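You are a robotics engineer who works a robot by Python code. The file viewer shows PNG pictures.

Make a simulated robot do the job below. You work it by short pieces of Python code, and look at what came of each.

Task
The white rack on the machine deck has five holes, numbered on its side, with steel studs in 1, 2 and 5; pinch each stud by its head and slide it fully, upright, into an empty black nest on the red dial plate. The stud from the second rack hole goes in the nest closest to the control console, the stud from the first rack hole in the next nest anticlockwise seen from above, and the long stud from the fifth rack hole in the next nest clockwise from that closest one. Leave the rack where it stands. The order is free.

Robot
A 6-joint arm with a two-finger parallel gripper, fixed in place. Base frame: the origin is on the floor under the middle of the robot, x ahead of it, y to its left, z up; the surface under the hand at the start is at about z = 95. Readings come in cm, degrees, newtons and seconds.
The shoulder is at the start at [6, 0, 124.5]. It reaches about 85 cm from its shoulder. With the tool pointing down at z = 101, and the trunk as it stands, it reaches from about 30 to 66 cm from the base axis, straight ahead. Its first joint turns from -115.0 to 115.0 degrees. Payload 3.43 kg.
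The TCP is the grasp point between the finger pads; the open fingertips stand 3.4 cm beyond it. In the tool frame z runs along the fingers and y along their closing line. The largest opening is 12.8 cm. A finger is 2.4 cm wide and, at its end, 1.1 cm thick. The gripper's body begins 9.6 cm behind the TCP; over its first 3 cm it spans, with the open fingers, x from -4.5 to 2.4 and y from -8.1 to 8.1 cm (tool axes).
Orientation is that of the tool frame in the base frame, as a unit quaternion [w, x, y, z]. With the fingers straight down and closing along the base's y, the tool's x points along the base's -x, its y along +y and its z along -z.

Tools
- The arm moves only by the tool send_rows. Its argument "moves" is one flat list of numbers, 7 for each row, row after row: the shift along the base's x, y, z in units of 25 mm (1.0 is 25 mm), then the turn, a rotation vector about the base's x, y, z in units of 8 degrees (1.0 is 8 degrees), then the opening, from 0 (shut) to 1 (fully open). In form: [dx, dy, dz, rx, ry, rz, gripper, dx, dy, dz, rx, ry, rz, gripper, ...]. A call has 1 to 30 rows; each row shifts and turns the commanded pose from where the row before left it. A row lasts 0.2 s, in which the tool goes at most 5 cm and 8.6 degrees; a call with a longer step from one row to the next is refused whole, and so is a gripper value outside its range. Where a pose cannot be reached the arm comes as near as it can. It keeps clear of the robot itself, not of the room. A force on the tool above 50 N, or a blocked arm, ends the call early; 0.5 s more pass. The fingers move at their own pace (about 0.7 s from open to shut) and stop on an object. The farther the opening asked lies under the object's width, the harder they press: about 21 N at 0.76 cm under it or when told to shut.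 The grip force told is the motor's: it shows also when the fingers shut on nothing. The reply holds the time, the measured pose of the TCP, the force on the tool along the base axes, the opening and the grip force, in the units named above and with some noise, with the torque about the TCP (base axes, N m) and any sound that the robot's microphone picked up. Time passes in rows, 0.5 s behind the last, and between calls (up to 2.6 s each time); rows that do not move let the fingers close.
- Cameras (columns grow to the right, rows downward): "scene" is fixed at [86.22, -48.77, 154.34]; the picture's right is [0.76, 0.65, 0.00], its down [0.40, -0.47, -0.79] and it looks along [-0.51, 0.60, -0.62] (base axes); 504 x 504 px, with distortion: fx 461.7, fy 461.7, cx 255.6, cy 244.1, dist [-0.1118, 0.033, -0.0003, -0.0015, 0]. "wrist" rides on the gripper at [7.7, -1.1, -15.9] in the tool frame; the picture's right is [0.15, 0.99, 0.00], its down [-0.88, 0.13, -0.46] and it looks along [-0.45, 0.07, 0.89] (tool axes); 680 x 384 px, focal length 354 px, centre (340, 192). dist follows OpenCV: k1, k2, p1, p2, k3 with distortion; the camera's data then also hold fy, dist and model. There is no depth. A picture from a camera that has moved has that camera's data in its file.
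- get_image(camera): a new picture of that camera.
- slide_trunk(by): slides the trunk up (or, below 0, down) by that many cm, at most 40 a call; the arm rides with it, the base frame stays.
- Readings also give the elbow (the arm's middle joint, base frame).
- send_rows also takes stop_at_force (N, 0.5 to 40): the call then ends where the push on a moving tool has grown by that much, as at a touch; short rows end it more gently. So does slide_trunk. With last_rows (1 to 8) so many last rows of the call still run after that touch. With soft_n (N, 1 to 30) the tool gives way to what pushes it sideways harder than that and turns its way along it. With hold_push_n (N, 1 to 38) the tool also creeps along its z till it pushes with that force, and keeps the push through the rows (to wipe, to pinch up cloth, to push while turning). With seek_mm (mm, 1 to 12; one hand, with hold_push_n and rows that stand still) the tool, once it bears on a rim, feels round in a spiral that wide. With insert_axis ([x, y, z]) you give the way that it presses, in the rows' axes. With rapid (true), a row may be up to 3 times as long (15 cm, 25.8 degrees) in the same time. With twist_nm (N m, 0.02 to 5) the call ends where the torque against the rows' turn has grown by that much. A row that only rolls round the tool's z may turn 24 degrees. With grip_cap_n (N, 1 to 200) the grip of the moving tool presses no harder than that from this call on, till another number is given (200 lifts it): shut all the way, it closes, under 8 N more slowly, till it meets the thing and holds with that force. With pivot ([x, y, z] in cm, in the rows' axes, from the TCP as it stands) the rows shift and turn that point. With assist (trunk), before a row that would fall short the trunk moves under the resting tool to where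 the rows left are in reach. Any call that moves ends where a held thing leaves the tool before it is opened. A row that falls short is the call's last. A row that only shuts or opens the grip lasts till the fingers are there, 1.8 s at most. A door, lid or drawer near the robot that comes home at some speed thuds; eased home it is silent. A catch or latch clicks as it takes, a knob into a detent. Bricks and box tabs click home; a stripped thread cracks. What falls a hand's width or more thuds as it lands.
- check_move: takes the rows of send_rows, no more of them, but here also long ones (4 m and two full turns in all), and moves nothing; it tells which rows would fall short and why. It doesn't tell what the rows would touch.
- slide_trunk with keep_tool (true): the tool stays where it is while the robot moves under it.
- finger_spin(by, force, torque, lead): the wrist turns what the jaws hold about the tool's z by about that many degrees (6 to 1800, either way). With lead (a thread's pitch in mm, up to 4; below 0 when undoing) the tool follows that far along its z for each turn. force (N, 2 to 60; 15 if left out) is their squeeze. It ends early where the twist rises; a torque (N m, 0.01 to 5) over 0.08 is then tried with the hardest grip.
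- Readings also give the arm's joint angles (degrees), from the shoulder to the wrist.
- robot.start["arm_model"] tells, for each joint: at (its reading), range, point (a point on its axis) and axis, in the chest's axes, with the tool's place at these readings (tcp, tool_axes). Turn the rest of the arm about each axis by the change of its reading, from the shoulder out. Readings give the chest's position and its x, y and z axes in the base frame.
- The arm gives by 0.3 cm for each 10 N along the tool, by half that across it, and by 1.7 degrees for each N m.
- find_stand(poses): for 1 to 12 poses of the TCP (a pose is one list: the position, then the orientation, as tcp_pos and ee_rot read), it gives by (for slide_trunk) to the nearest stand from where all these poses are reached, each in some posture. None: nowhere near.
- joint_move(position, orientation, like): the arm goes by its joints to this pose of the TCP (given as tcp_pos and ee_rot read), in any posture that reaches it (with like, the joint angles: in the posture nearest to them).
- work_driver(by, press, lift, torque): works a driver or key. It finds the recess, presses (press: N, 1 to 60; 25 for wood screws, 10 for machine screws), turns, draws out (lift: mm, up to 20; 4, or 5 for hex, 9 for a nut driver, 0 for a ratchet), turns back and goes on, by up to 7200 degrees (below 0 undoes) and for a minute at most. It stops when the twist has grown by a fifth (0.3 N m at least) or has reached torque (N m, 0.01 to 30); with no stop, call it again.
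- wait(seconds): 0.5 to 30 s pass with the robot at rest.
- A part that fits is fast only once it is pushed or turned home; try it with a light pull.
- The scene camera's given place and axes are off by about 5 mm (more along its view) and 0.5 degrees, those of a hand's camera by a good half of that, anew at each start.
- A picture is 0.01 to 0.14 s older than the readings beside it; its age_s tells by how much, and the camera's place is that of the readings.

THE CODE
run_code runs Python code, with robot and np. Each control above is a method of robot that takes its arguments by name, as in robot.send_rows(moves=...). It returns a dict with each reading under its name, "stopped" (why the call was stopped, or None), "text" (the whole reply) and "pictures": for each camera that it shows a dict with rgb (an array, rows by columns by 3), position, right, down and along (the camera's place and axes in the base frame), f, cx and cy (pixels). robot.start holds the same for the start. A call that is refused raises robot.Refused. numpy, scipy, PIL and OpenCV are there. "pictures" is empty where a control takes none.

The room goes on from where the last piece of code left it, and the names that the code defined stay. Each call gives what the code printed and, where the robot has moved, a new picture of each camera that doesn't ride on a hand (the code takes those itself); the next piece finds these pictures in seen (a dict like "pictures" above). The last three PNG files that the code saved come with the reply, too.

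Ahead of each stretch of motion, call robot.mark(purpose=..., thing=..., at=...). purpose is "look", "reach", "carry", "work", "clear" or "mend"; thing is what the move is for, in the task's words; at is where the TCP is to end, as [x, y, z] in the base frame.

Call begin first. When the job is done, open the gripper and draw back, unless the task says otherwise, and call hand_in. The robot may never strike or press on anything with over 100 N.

Request:
begin()

```text
The code runs in /workdir/runs/start0.
clock: 0.0
tcp_pos: [44.06, 18.9, 120.66]
ee_rot: [-0.001, 0.0, 1.0, 0.0]
contact_force: [-0.6, 0.4, 0.2]
ft_torque: [0.01, 0.03, -0.01]
width: 12.79
grip_force: 0.1
joint angles: [-26.3, 18.2, 0.0, 89.5, 0.0, 72.3, 26.3]
elbow: [17.2, 5.32, 151.61]
trunk travel left (down, up): [-92.5, 6.5]
chest position: [-0.03, 0.04, 124.44]
chest axes: [[1.0, -0.0002, 0.0], [0.0002, 1.0, 0.0], [0.0, 0.0, 1.0]]
at 0 s; pictures: scene
```

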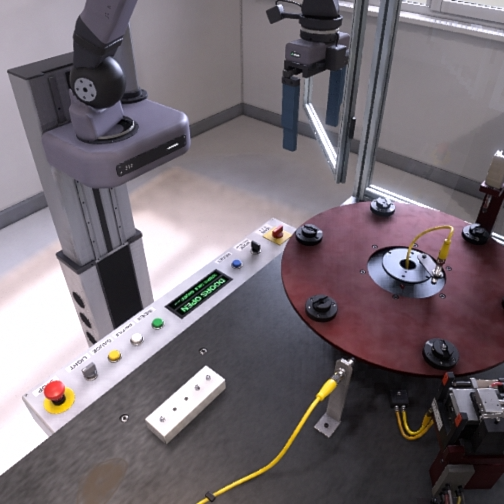

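```python
from PIL import Image
import cv2
print(robot.start.keys())
print({k:v for k,v in robot.start.items() if k not in('pictures',)})
s=robot.get_image(camera='scene'); w=robot.get_image(camera='wrist')
print(s.keys())
S=s['pictures']['scene']; W=w['pictures']['wrist']
for P in (S,W): print({k:v for k,v in P.items() if k!='rgb'})
Image.fromarray(S['rgb']).resize((1512,1512),Image.LANCZOS).save('s.png')
Image.fromarray(W['rgb']).resize((1360,768),Image.LANCZOS).save('w.png')
```

```text
dict_keys(['stopped', 'text', 'clock', 'tcp_pos', 'ee_rot', 'contact_force', 'ft_torque', 'width', 'grip_force', 'joint angles', 'elbow', 'trunk travel left (down, up)', 'chest position', 'chest axes', 'pictures', 'arm_model'])
{'stopped': None, 'text': 'clock: 0.0\ntcp_pos: [44.06, 18.9, 120.66]\nee_rot: [-0.001, 0.0, 1.0, 0.0]\ncontact_force: [-0.6, 0.4, 0.2]\nft_torque: [0.01, 0.03, -0.01]\nwidth: 12.79\ngrip_force: 0.1\njoint angles: [-26.3, 18.2, 0.0, 89.5, 0.0, 72.3, 26.3]\nelbow: [17.2, 5.32, 151.61]\ntrunk travel left (down, up): [-92.5, 6.5]\nchest position: [-0.03, 0.04, 124.44]\nchest axes: [[1.0, -0.0002, 0.0], [0.0002, 1.0, 0.0], [0.0, 0.0, 1.0]]', 'clock': 0.0, 'tcp_pos': [44.06, 18.9, 120.66], 'ee_rot': [-0.001, 0.0, 1.0, 0.0], 'contact_force': [-0.6, 0.4, 0.2], 'ft_torque': [0.01, 0.03, -0.01], 'width': 12.79, 'grip_force': 0.1, 'joint angles': [-26.3, 18.2, 0.0, 89.5, 0.0, 72.3, 26.3], 'elbow': [17.2, 5.32, 151.61], 'trunk travel left (down, up)': [-92.5, 6.5], 'chest position': [-0.03, 0.04, 124.44], 'chest axes': [[1.0, -0.0002, 0.0], [0.0002, 1.0, 0.0], [0.0, 0.0, 1.0]], 'arm_model': {'at': [-26.31, 18.17, 0.0, 89.53, 0.0, 72.31, 26.32], 'range': [[-112.0, 112.0], [-18.0, 155.0], [0.0, 0.0], [2.0, 147.0], [-164.0, 164.0], [-115.0, 115.0], [-172.0, 172.0]], 'point':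 [[6.0, 0.0, -10.0], [6.0, 0.0, 0.0], [8.49, 1.23, 8.47], [17.28, 5.58, 27.13], [26.52, 10.14, 27.51], [44.11, 18.84, 21.25], [44.11, 18.84, 14.25]], 'axis': [[0.0, 0.0, -1.0], [-0.4432, 0.8964, 0.0], [0.0, 0.0, 0.0], [-0.4432, 0.8964, 0.0], [0.854, 0.4222, -0.304], [-0.4432, 0.8964, -0.0001], [0.0, -0.0001, -1.0]], 'slides': [False, False, False, False, False, False, False], 'tcp': [44.11, 18.84, -3.85], 'tool_axes': [[-1.0, 0.0002, 0.0], [0.0002, 1.0, -0.0001], [0.0, -0.0001, -1.0]]}}
dict_keys(['stopped', 'text', 'taken', 'pictures'])
{'position': array([ 86.22, -48.77, 154.34]), 'right': array([0.7635, 0.6458, 0.    ]), 'down': array([ 0.3998, -0.4726, -0.7854]), 'along': array([-0.5072,  0.5996, -0.619 ]), 'f': 461.7, 'cx': 255.6, 'cy': 244.1, 'fy': 461.7, 'dist': array([-0.1118,  0.033 , -0.0003, -0.0015,  0.    ]), 'model': 'radial', 'age_s': 0.047}
{'position': array([ 36.41,  17.55, 136.61]), 'right': array([-1.469e-01,  9.892e-01, -3.000e-04]), 'down': array([0.8807, 0.1308, 0.4552]), 'along': array([ 0.4503,  0.0666, -0.8904]), 'f': 353.9, 'cx': 340.0, 'cy': 192.0, 'age_s': 0.046}
at 0 s; pictures: s.png, w.png
```

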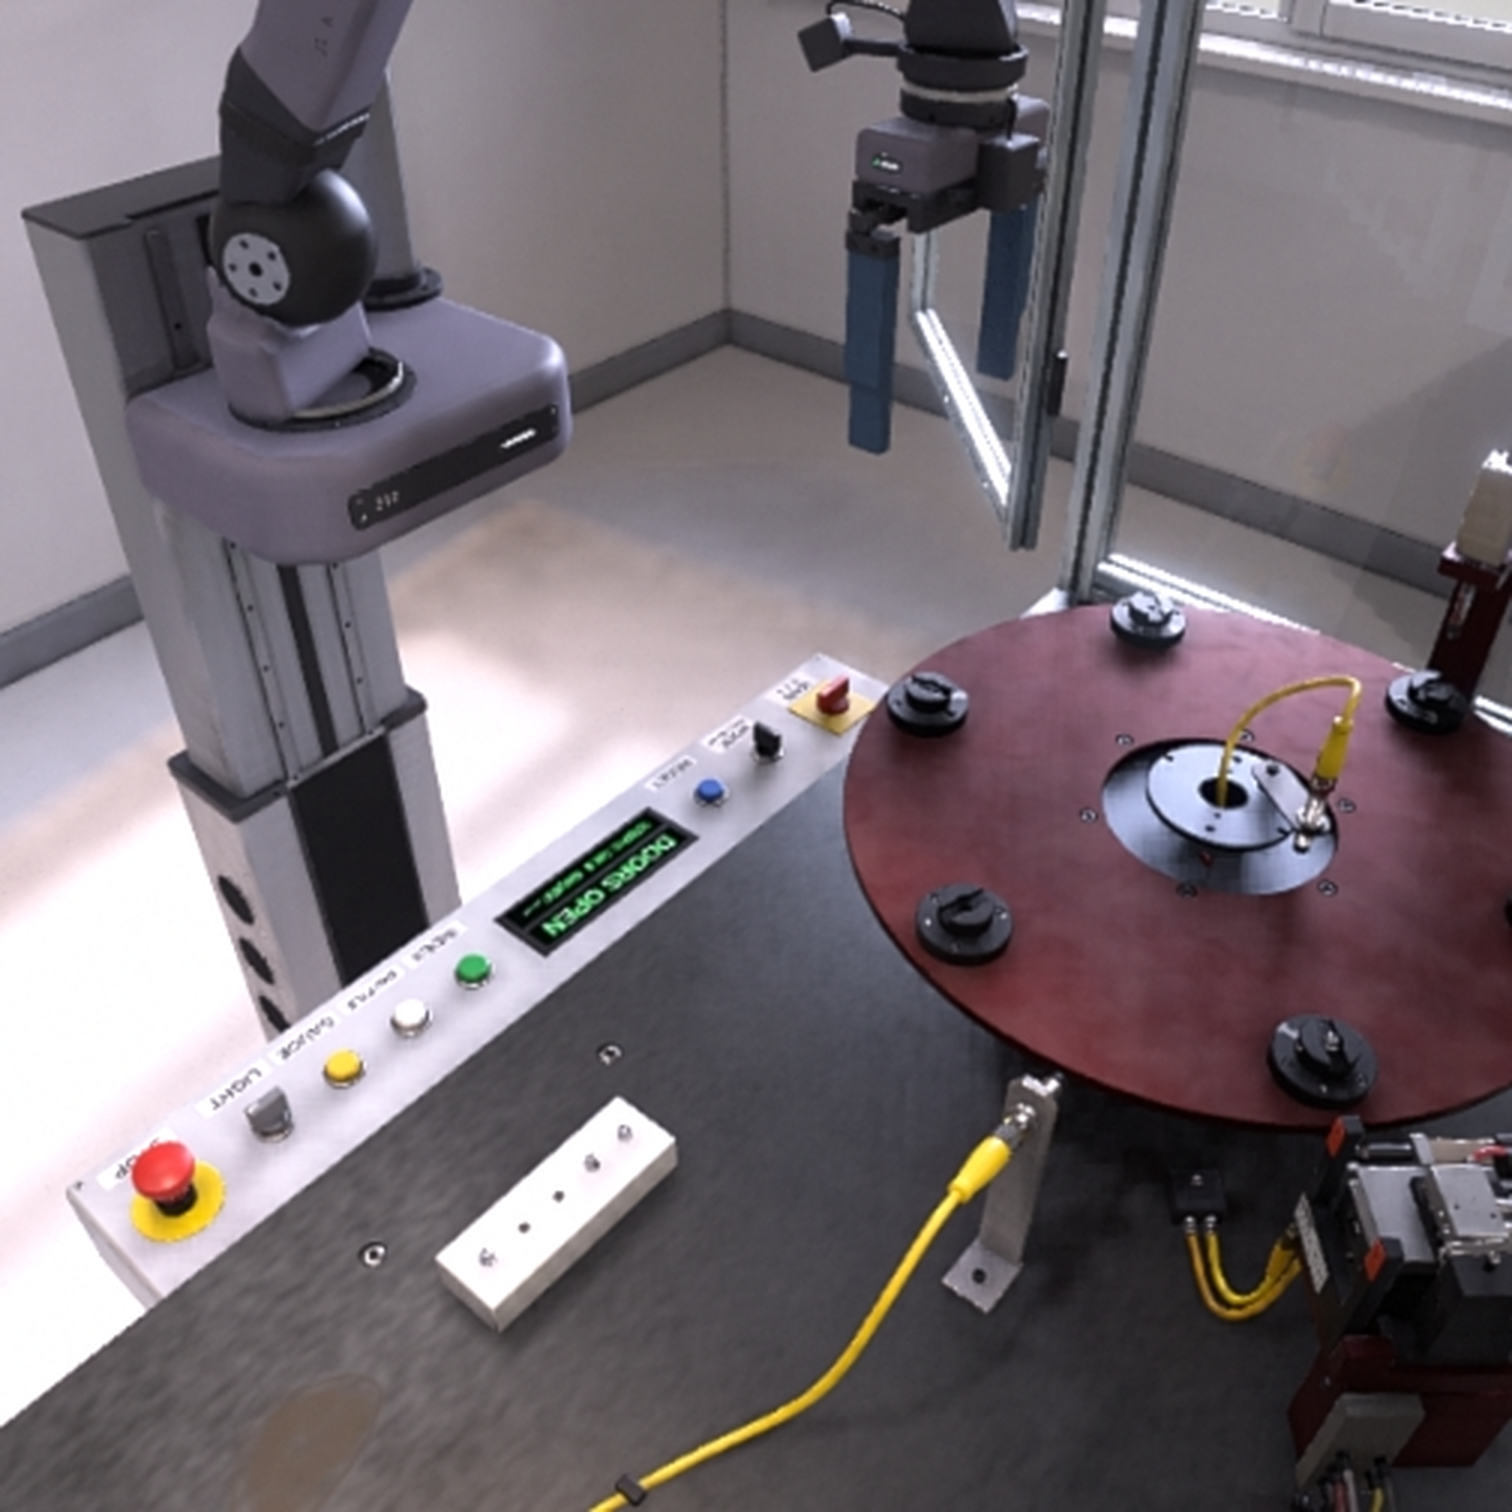

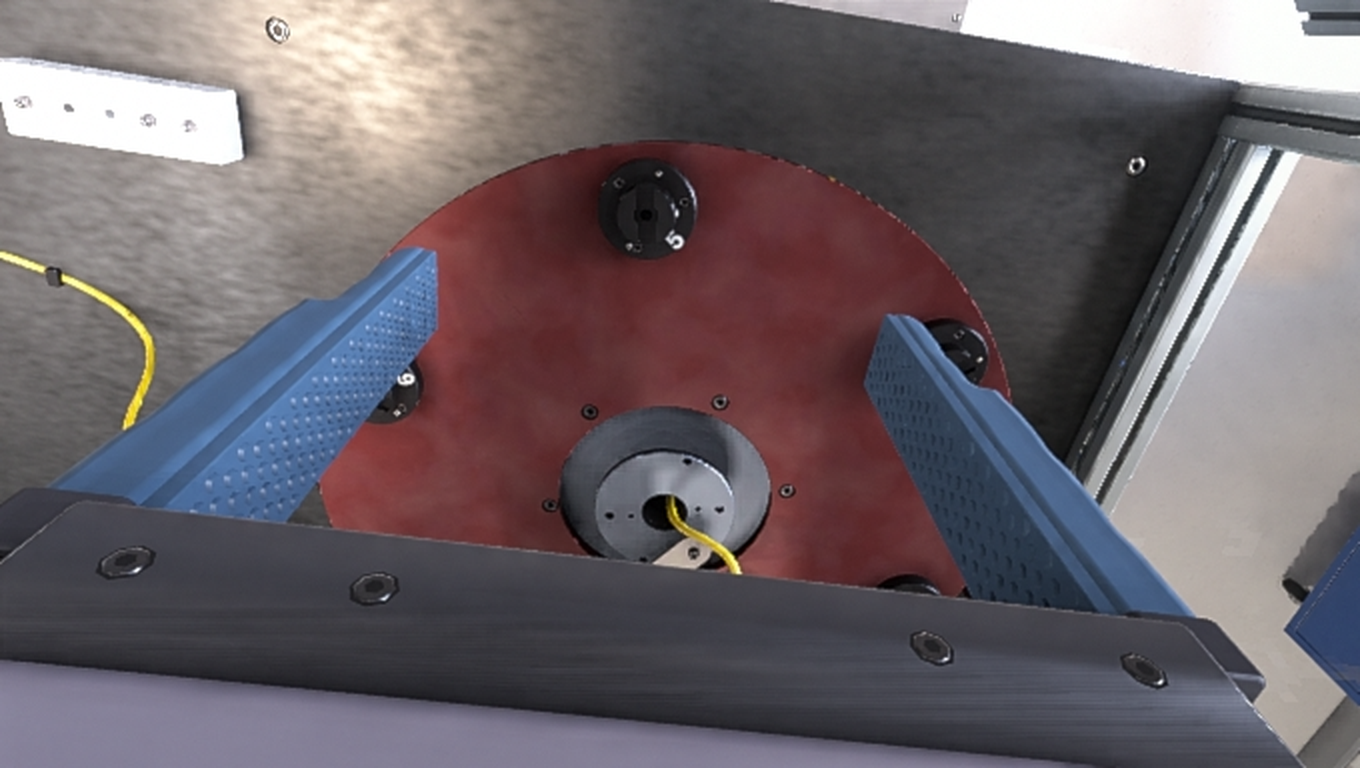

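```python
def ray(P,u,v):
    if 'dist' in P and P.get('dist') is not None:
        K=np.array([[P['f'],0,P['cx']],[0,P.get('fy',P['f']),P['cy']],[0,0,1.]])
        x,y=cv2.undistortPoints(np.array([[[u,v]]],float),K,np.array(P['dist'],float))[0,0]
    else: x,y=(u-P['cx'])/P['f'],(v-P['cy'])/P['f']
    d=x*np.array(P['right'])+y*np.array(P['down'])+np.array(P['along'])
    return np.array(P['position'],float),d/np.linalg.norm(d)
def onz(P,u,v,z):
    o,d=ray(P,u,v); return o+d*(z-o[2])/d[2]
def proj(P,X):
    X=np.array(X,float)-P['position']
    c=np.array([X@P['right'],X@P['down'],X@P['along']]); x,y=c[0]/c[2],c[1]/c[2]
    if P.get('dist') is not None:
        k1,k2,p1,p2,k3=P['dist']; r=x*x+y*y; g=1+k1*r+k2*r*r+k3*r**3
        x,y=x*g+2*p1*x*y+p2*(r+2*x*x), y*g+p1*(r+2*y*y)+2*p2*x*y
    return np.array([P['f']*x+P['cx'],P.get('fy',P['f'])*y+P['cy']])
def tri(obs):
    A=np.zeros((3,3));b=np.zeros(3);R=[]
    for P,u,v in obs:
        o,d=ray(P,u,v);M=np.eye(3)-np.outer(d,d);A+=M;b+=M@o;R.append((o,M))
    X=np.linalg.solve(A,b)
    return X,[round(float(np.linalg.norm(M@(X-o))),3) for o,M in R]
def crop(P,u,v,r,k,gamma=1.0,rv=None):
    rv=rv or r
    im=P['rgb'] if isinstance(P,dict) else P
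    im=(255*(im/255.)**gamma).astype(np.uint8)
    return Image.fromarray(im).crop((u-r,v-rv,u+r,v+rv)).resize((2*r*k,2*rv*k),Image.BICUBIC)
def avg(cam,n=6):
    L=[robot.get_image(camera=cam)['pictures'][cam] for _ in range(n)]
    P=dict(L[-1]); P['rgb']=np.mean([l['rgb'].astype(float) for l in L],0).round().astype(np.uint8)
    for k in('position','right','down','along'): P[k]=np.mean([l[k] for l in L],0)
    return P
def tile(ims,cols):
    w,h=ims[0].size; rows=(len(ims)+cols-1)//cols
    T=Image.new('RGB',(w*cols,h*rows))
    for i,m in enumerate(ims): T.paste(m,((i%cols)*w,(i//cols)*h))
    return T
S0=avg('scene',10); W0=avg('wrist',10)
crop(S0,186,404,50,12).save('a.png')
tile([crop(S0,u,v,22,12,0.6) for u,v in[(309,234),(321,307),(383,206),(441,353),(475,233),(490,305)]],3).save('b.png')
tile([crop(W0,324,104,32,10,0.6),crop(W0,478,175,32,10,0.6),crop(W0,85,58,32,10,1.8),crop(W0,32,55,32,10,1.8)],2).save('c.png')
for n,a,b in[('n5',(310,230),(323,107)),('s1',(208.3,377),(95,63)),('s2',(197.3,387.5),(74,60)),('h3',(186.3,398.7),(54.7,57)),('h4',(174.7,409),(34,53.5)),('s5',(162.3,419),(11.5,51)),('screw',(203.3,351),(139,15))]:
    print(n,tri([(S0,*a),(W0,*b)]))
```

```text
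n5 (array([45.6984643 , 16.90109867, 97.93734504]), [0.275, 0.275])
s1 (array([ 47.61079062, -15.81520984,  84.09379612]), [0.372, 0.372])
s2 (array([ 47.66164212, -18.68759897,  84.03957858]), [0.351, 0.351])
h3 (array([ 47.71256642, -21.47129533,  83.77792703]), [0.343, 0.343])
h4 (array([ 47.67974712, -24.21772085,  83.78251547]), [0.315, 0.315])
s5 (array([ 47.71897393, -26.99897912,  84.09552386]), [0.334, 0.334])
screw (array([ 40.75872505, -10.58927498,  80.99238632]), [0.371, 0.371])
at 0 s; pictures: a.png, b.png, c.png
```

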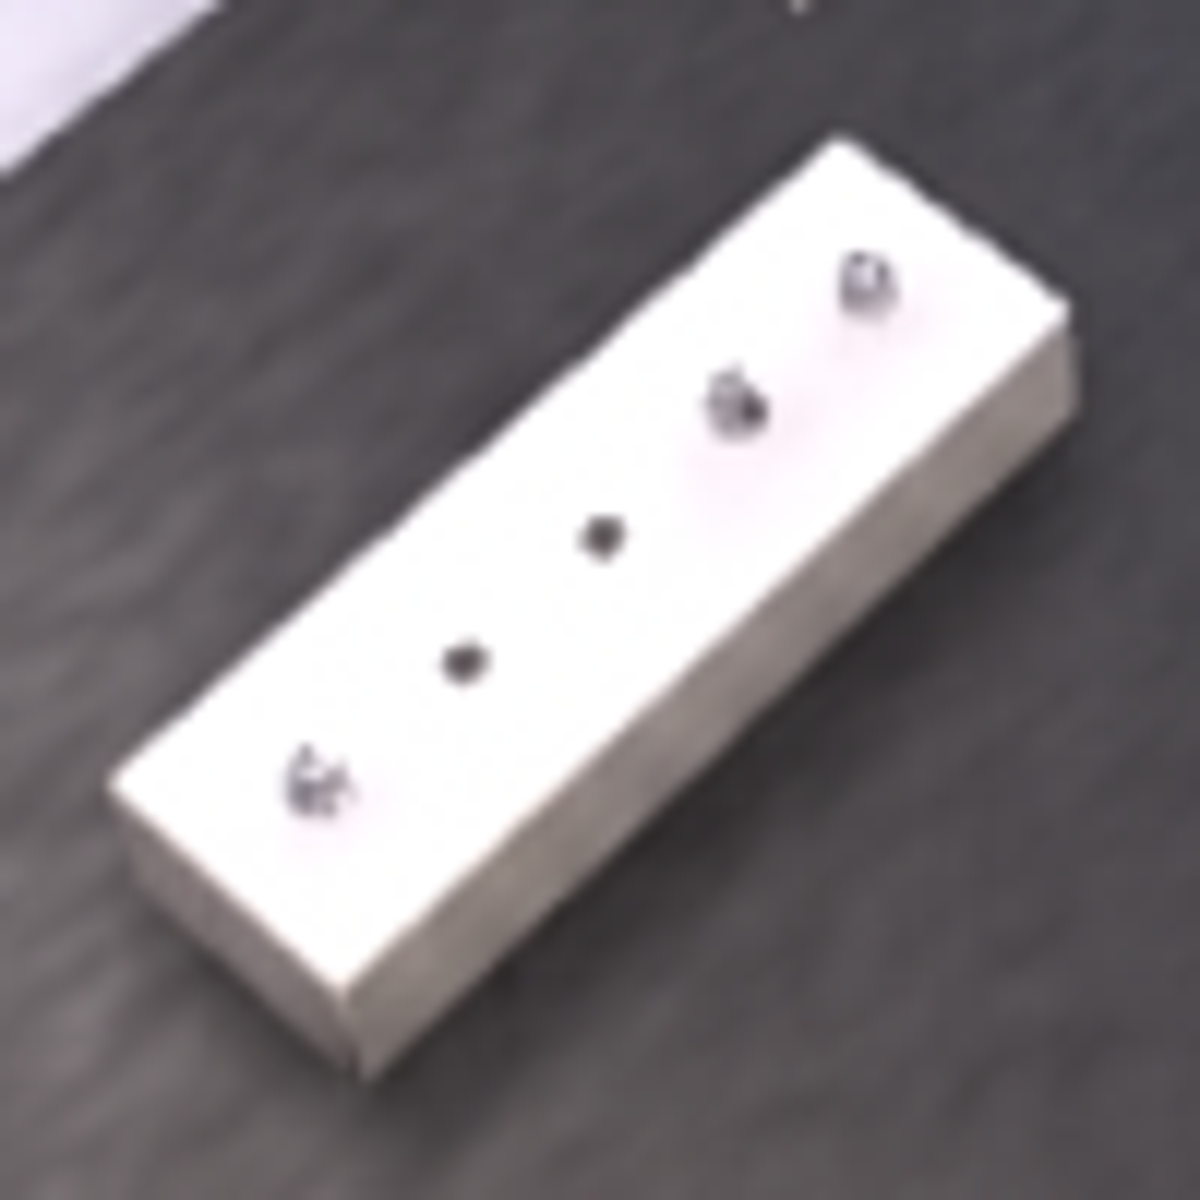

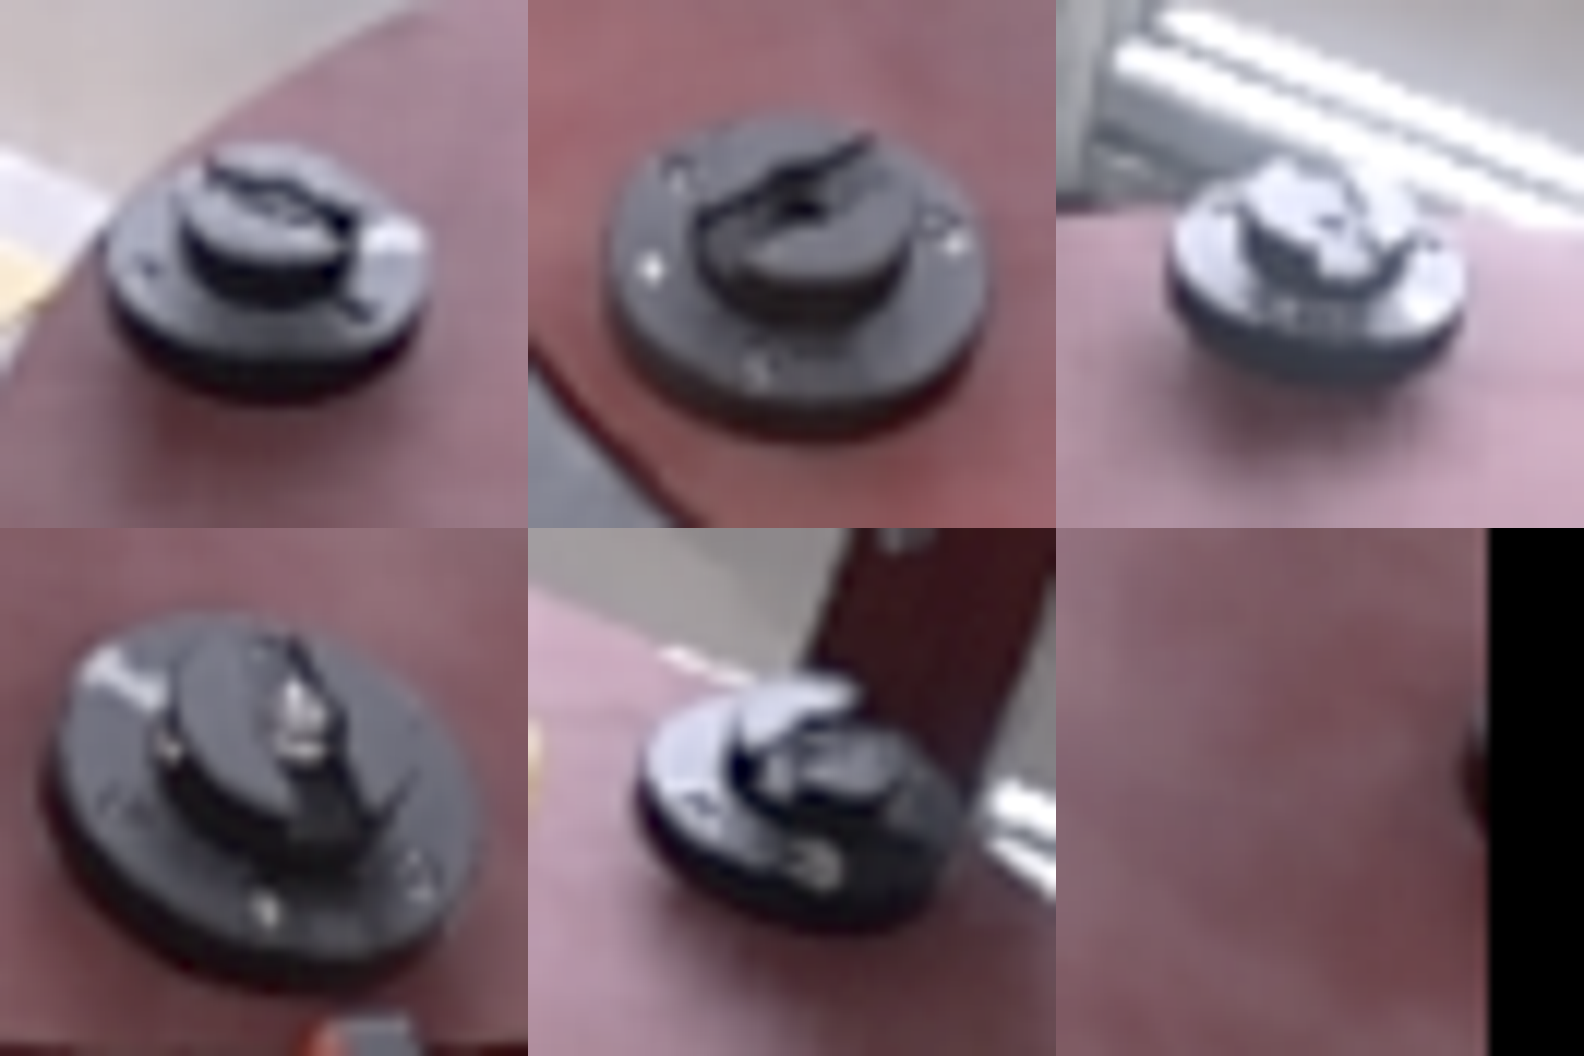

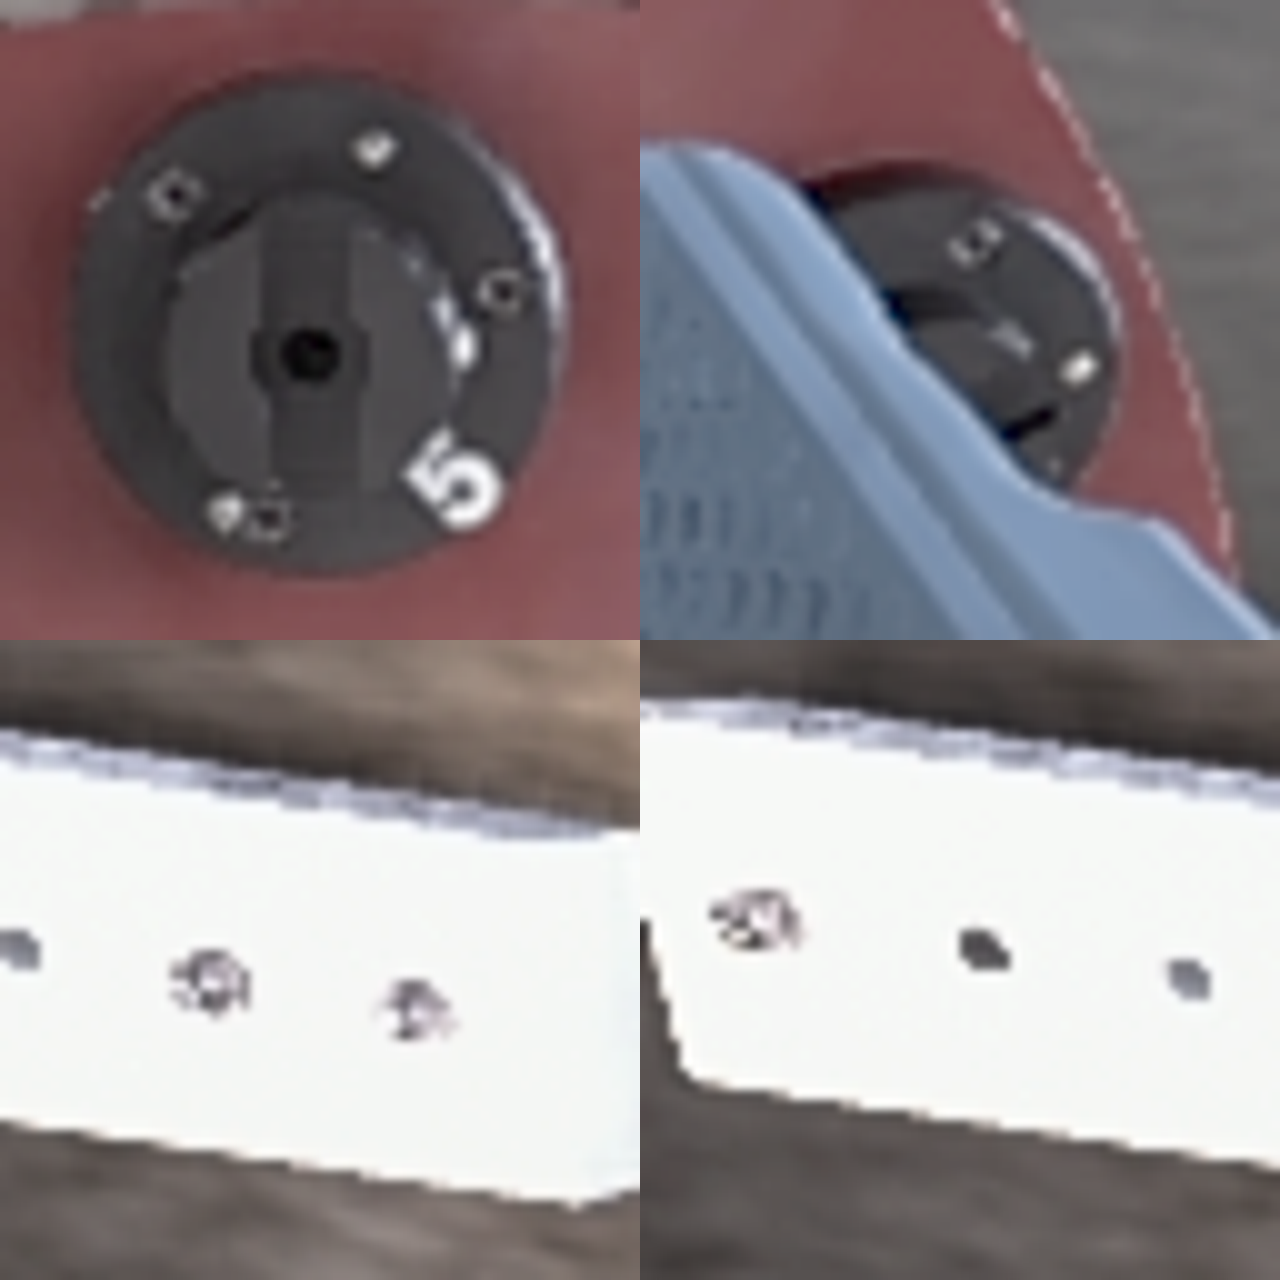

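```python
from scipy.spatial.transform import Rotation as Rot
for n,(u,v) in dict(n5=(310.3,229.3),n6=(321.7,302),n4=(384,202.3),n1=(444,346.5)).items():
    print(n,onz(S0,u,v,97.9))
print(onz(W0,323.2,107.6,97.9))
q0=[0,0,1,0]
print(robot.find_stand(poses=[[47.7,-18.7,87.5]+q0,[47.7,-27,87.5]+q0,[45.7,17,101.5]+q0,[55,0.5,101.5]+q0,[55,33.3,101.5]+q0,[55,33.3,108]+q0]))
p=np.array(robot.start['tcp_pos'])
def cm(pts):
    r=[];a=p
    for b in pts: r+=list((np.array(b)-a)/2.5)+[0,0,0,0.2];a=np.array(b)
    return robot.check_move(moves=[float(x) for x in r])
print(cm([[47.7,-18.7,97],[47.7,-18.7,87],[47.7,-27,87],[47.7,-18,108],[55,33.3,108],[55,33.3,101]]))
print(s['taken'])
print(np.array([robot.get_image(camera='wrist')['pictures']['wrist']['position'] for _ in range(5)]))
```

```text
n5 [45.40595968 16.95498911 97.9       ]
n6 [58.94312406  0.98945478 97.9       ]
n4 [52.27204848 36.26273469 97.9       ]
n1 [79.40115252  5.18324991 97.9       ]
[45.99074975 17.10233996 97.9       ]
{'stopped': None, 'text': 'by: None', 'by': None, 'pictures': {}}
{'stopped': None, 'text': 'every row is in reach', 'every row is in reach': '', 'pictures': {}}

[[ 36.41  17.55 136.61]
 [ 36.41  17.55 136.61]
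 [ 36.41  17.55 136.61]
 [ 36.41  17.55 136.61]
 [ 36.41  17.55 136.61]]
at 0 s; pictures: scene
```

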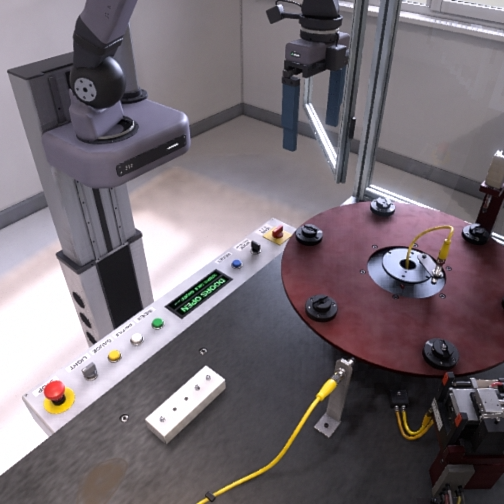

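```python
for pp in [[47.7,-18.7,87.5],[47.7,-27,87.5],[45.7,17,101.5],[59,1,101.5],[52.5,36.3,101.5],[52.5,36.3,108]]:
    print(pp,robot.find_stand(poses=[pp+q0])['text'],robot.find_stand(poses=[pp+[-0.001,0,1,0]])['text'],cm([pp])['text'])
for uv in[(615,58),(620,45),(535,235),(385,1),(480,16)]: print(uv,onz(W0,*uv,81),onz(W0,*uv,85))
for uv in[(358,200),(368,186),(500,235)]: print(uv,onz(S0,*uv,81),onz(S0,*uv,85))
print('console',[onz(S0,*uv,81).round(1) for uv in[(50,436),(280,262)]])
```

```text
[47.7, -18.7, 87.5] by: 0.0 by: 0.0 every row is in reach
[47.7, -27, 87.5] by: -10.0 by: -10.0 every row is in reach
[45.7, 17, 101.5] by: 0.0 by: 0.0 every row is in reach
[59, 1, 101.5] by: 0.0 by: 0.0 every row is in reach
[52.5, 36.3, 101.5] by: None by: None every row is in reach
[52.5, 36.3, 108] by: None by: None every row is in reach
(615, 58) [36.55041311 58.65565803 81.        ] [36.54031327 55.69894822 85.        ]
(620, 45) [34.77511435 58.49125373 81.        ] [34.89271087 55.54636945 85.        ]
(535, 235) [68.12561308 59.33087818 81.        ] [65.8443246  56.32560012 85.        ]
(385, 1) [34.27131599 23.51126964 81.        ] [34.42515048 23.08247844 85.        ]
(480, 16) [34.12971287 37.11093032 81.        ] [34.2937328  35.70392221 85.        ]
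(358, 200) [35.60857654 57.75622911 81.        ] [38.3689487  51.94623571 85.        ]
(368, 186) [33.92063347 66.80477236 81.        ] [36.77306688 60.50126691 85.        ]
(500, 235) [74.38226656 68.30484022 81.        ] [75.02790242 61.91952033 85.        ]
console [array([ 33.6, -41.4,  81. ]), array([35.3, 20.7, 81. ])]
at 0 s; pictures: scene
```

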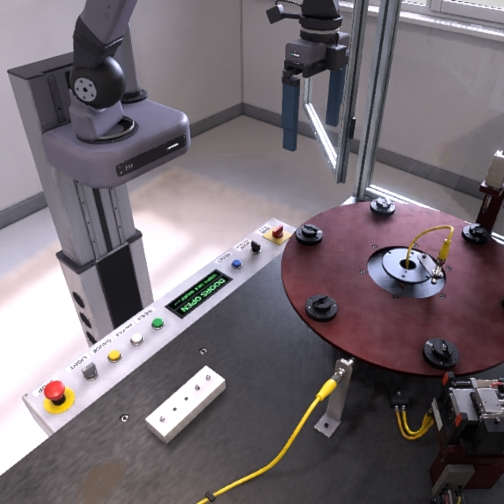

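```python
import time
ST={'r':robot.start}
RD=Rot.from_quat([0,1,0,0])  # xyzw, tool down
def rq(q): return Rot.from_quat([q[1],q[2],q[3],q[0]])
CMD={'p':np.array(robot.start['tcp_pos'],float),'g':1.0}
def rows_path(pts,g1=None,vmax=3.5,nmin=2,gfrac=(0,0.7),rot=None,n=None):
    """smooth rows from the commanded pose through pts (corners rounded by the spline)"""
    P=np.array([CMD['p']]+[np.array(x,float) for x in pts])
    if len(P)>2:
        # Bezier with the middle points as control points
        from math import comb
        t=np.linspace(0,1,400)[:,None];m=len(P)-1
        C=sum(comb(m,i)*(1-t)**(m-i)*t**i*P[i] for i in range(m+1))
    else: C=np.linspace(P[0],P[1],400)
    s=np.r_[0,np.cumsum(np.linalg.norm(np.diff(C,axis=0),axis=1))];L=s[-1]
    n=n or int(min(30,max(nmin,np.ceil(L*1.5/vmax))))
    u=np.linspace(0,1,n+1);f=3*u**2-2*u**3
    Q=np.stack([np.interp(f*L,s,C[:,i]) for i in range(3)],1) if L>1e-9 else np.repeat(P[:1],n+1,0)
    g0=CMD['g'];g1=g0 if g1 is None else g1
    rv=np.zeros(3) if rot is None else np.array(rot,float)
    R=[]
    for i in range(n):
        a=np.clip((u[i+1]-gfrac[0])/(gfrac[1]-gfrac[0]),0,1)
        R+=list((Q[i+1]-Q[i])/2.5)+list(rv*(f[i+1]-f[i])/8)+[g0+(g1-g0)*a]
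    return [float(x) for x in R],Q,g1
def show(r):
    print({k:r.get(k) for k in('stopped','clock','tcp_pos','ee_rot','contact_force','ft_torque','width','grip_force','joint angles','chest position')})
def go(pts,g=None,kw={},**k):
    R,Q,g1=rows_path(pts,g,**k)
    r=robot.send_rows(moves=R,**kw)
    CMD['p']=Q[-1].copy() if not r['stopped'] else np.array(r['tcp_pos'],float);CMD['g']=g1;ST['r']=r
    show(r);return r
tgt=[47.8,-18.7,94.5]
robot.mark(purpose='reach',thing='stud in the second rack hole',at=[47.8,-18.7,87.7])
R,Q,_=rows_path([[47,-14,116],tgt],0.2); print(len(Q),Q.round(1)[::2], robot.check_move(moves=R)['text'])
r=go([[47,-14,116],tgt],0.2)
W1=avg('wrist',10); print({k:v for k,v in W1.items() if k!='rgb'})
Image.fromarray(W1['rgb']).resize((1360,768),Image.LANCZOS).save('w.png')
```

```text
23 [[ 44.1  18.9 120.7]
 [ 44.2  17.8 120.5]
 [ 44.4  14.7 120. ]
 [ 44.9  10.1 119. ]
 [ 45.4   4.6 117.4]
 [ 45.9  -1.4 115. ]
 [ 46.5  -7.1 111.7]
 [ 47.  -12.  107.4]
 [ 47.4 -15.5 102.8]
 [ 47.6 -17.5  98.6]
 [ 47.8 -18.4  95.6]
 [ 47.8 -18.7  94.5]] every row is in reach
{'stopped': None, 'clock': 4.9, 'tcp_pos': [47.91, -18.84, 94.5], 'ee_rot': [0.0, 0.002, 1.0, 0.0], 'contact_force': [-0.4, 0.1, -0.2], 'ft_torque': [0.05, 0.01, 0.02], 'width': 2.52, 'grip_force': 0.1, 'joint angles': [24.2, 48.7, 0.0, 93.7, -0.1, 37.6, -23.9], 'chest position': [-0.04, 0.04, 124.44]}
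{'position': array([ 40.13, -19.97, 110.44]), 'right': array([-0.1425,  0.9897, -0.0014]), 'down': array([0.8816, 0.1276, 0.4545]), 'along': array([ 0.45  ,  0.0636, -0.8907]), 'f': 353.9, 'cx': 340.0, 'cy': 192.0, 'age_s': 0.039}
at 5 s; pictures: scene, w.png
```

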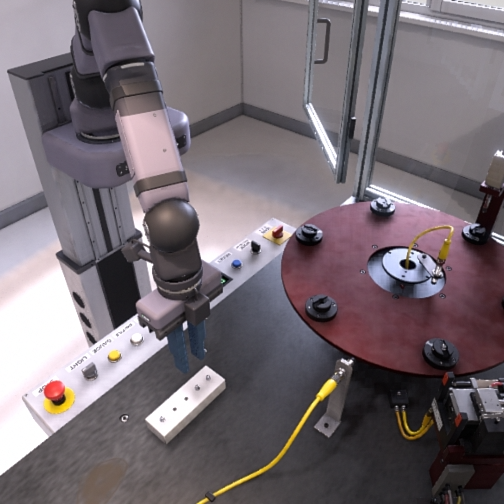

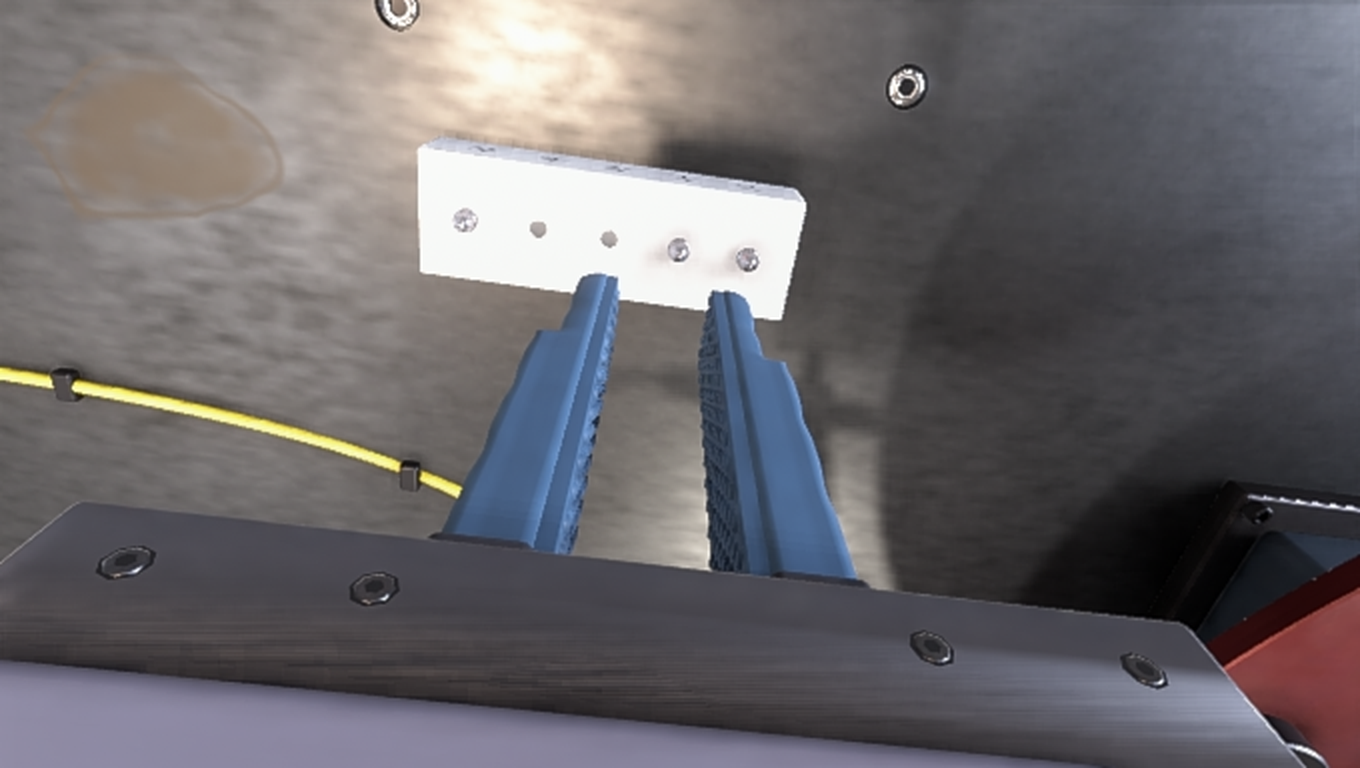

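```python
def grid(P,u,v,ru,rv,k,gamma=1.0,step=5,marks=()):
    from PIL import ImageDraw
    m=crop(P,u,v,ru,k,gamma,rv);d=ImageDraw.Draw(m)
    for x in range(u-ru,u+ru):
        if x%step==0:
            X=(x-(u-ru)+0.5)*k; d.line([X,0,X,8],fill=(255,0,0)); d.text((X+2,8),str(x),fill=(255,0,0))
    for y in range(v-rv,v+rv):
        if y%step==0:
            Y=(y-(v-rv)+0.5)*k; d.line([0,Y,8,Y],fill=(255,0,0)); d.text((10,Y-5),str(y),fill=(255,0,0))
    for x,y in marks:
        X=(x-(u-ru)+0.5)*k;Y=(y-(v-rv)+0.5)*k; d.line([X-4,Y,X+4,Y],fill=(0,255,0)); d.line([X,Y-4,X,Y+4],fill=(0,255,0))
    return m
S1=avg('scene',10)
grid(W1,306,115,104,52,7,2.0,10).save('a.png')
grid(W1,338,138,52,30,14,1.3).save('b.png')
grid(S1,190,375,35,35,16,1.0).save('c.png')
```

```text
at 5 s; pictures: a.png, b.png, c.png
```

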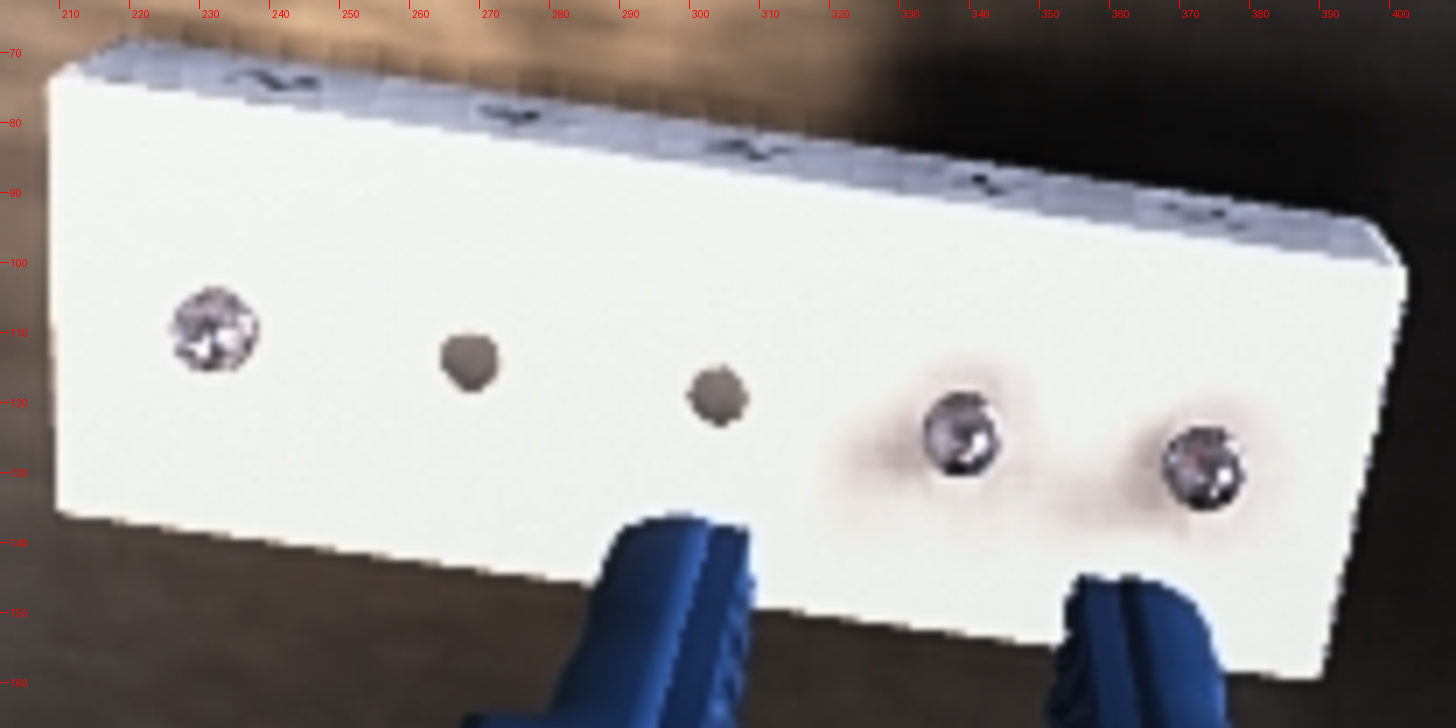

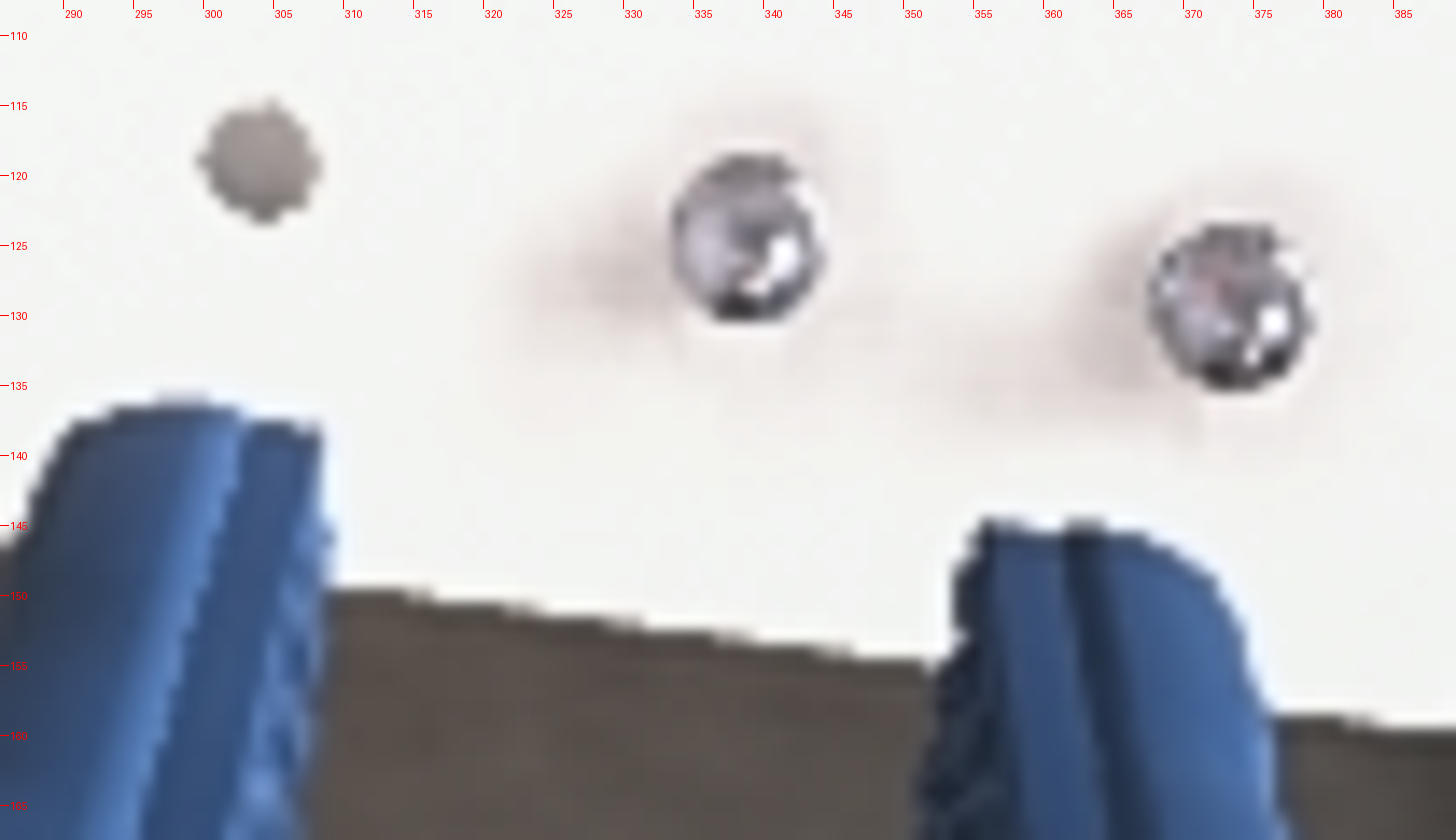

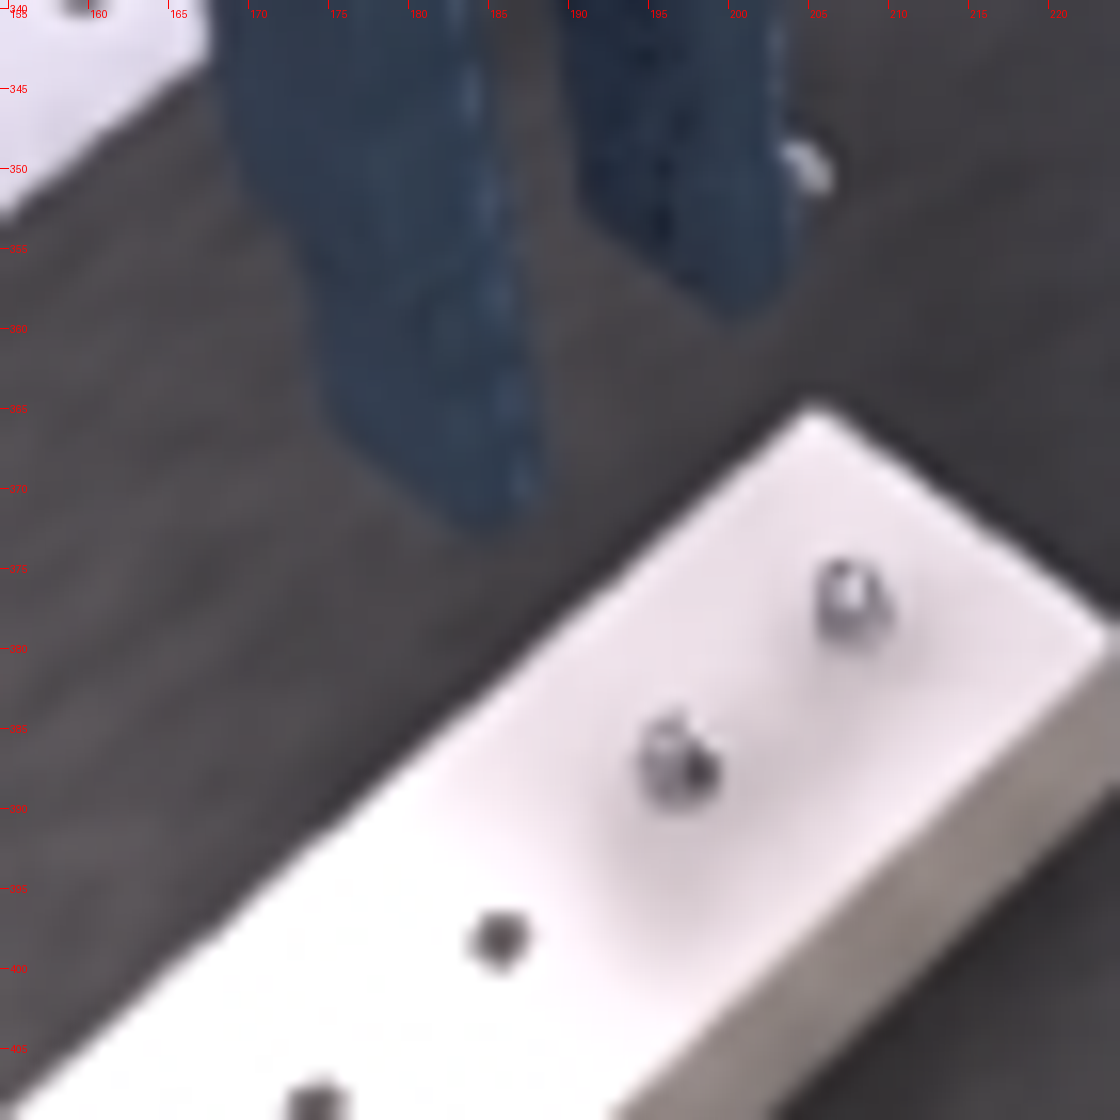

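```python
def toolpose(r): return np.array(r['tcp_pos'],float),rq(r['ee_rot']).as_matrix()
def camM(P): return np.stack([P['right'],P['down'],P['along']],1)
for P,r in((W0,robot.start),(W1,ST['r'])):
    p,Rm=toolpose(r); print('cam in tool',Rm.T@(P['position']-p),(Rm.T@camM(P)).T.round(4))
    for sx in(1.2,-1.2):
        print([proj(P,p+Rm@np.array([sx,sy*r['width']/2,3.4])).round(1) for sy in(-1,1)])
r1=ST['r']
def blob(P,u,v,r,dark=True):
    u0,v0=int(round(u)),int(round(v));g=P['rgb'].astype(float).mean(2)[v0-r:v0+r+1,u0-r:u0+r+1]
    bg=np.median(np.r_[g[0],g[-1],g[:,0],g[:,-1]]);d=(bg-g) if dark else (g-bg)
    pk=np.percentile(d[d>0.5*d.max()],30);wt=np.clip(d/pk,0,1);wt[wt<0.15]=0
    yy,xx=np.mgrid[-r:r+1,-r:r+1]
    return np.array([u0+(wt*xx).sum()/wt.sum(),v0+(wt*yy).sum()/wt.sum()]).round(2),round(2*np.sqrt(wt.sum()/np.pi),2)
for P,L in((W1,[(268.6,114,8),(304,119,8)]),(W0,[(54.7,57,5),(34,53.5,5)]),(S0,[(186,398,4),(174.5,409,4)])):
    print([blob(P,*x) for x in L])
tile([grid(W0,212,145,25,25,12),grid(W0,445,175,25,25,12),grid(W0,105,62,25,25,12),grid(W0,139,25,25,25,12)],2).save('a.png')
tile([grid(W1,453,43,20,20,14),grid(W1,199,20,20,20,14),grid(S0,203,351,10,10,28),grid(S0,124,418,10,10,28)],2).save('b.png')
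```

```text
cam in tool [  7.68188467  -1.35       -15.93466812] [[ 1.469e-01  9.892e-01  6.000e-04]
 [-8.798e-01  1.308e-01 -4.570e-01]
 [-4.521e-01  6.660e-02  8.895e-01]]
[array([233.9, 124.2]), array([455.2, 155.7])]
[array([233.5, 163.5]), array([443.7, 191.9])]
cam in tool [  7.77541778  -1.16111084 -15.94      ] [[ 0.1465  0.9891  0.0014]
 [-0.8811  0.1311 -0.4545]
 [-0.4497  0.0654  0.8907]]
[array([321.9, 139.2]), array([365.4, 145.4])]
[array([316.9, 177.1]), array([358.3, 182.7])]
[(array([268.68, 114.24]), np.float64(8.24)), (array([304.07, 119.22]), np.float64(8.18))]
[(array([54.42, 56.38]), np.float64(4.16)), (array([33.85, 53.59]), np.float64(4.52))]
[(array([185.77, 398.27]), np.float64(3.74)), (array([174.24, 408.74]), np.float64(3.56))]
at 5 s; pictures: a.png, b.png
```

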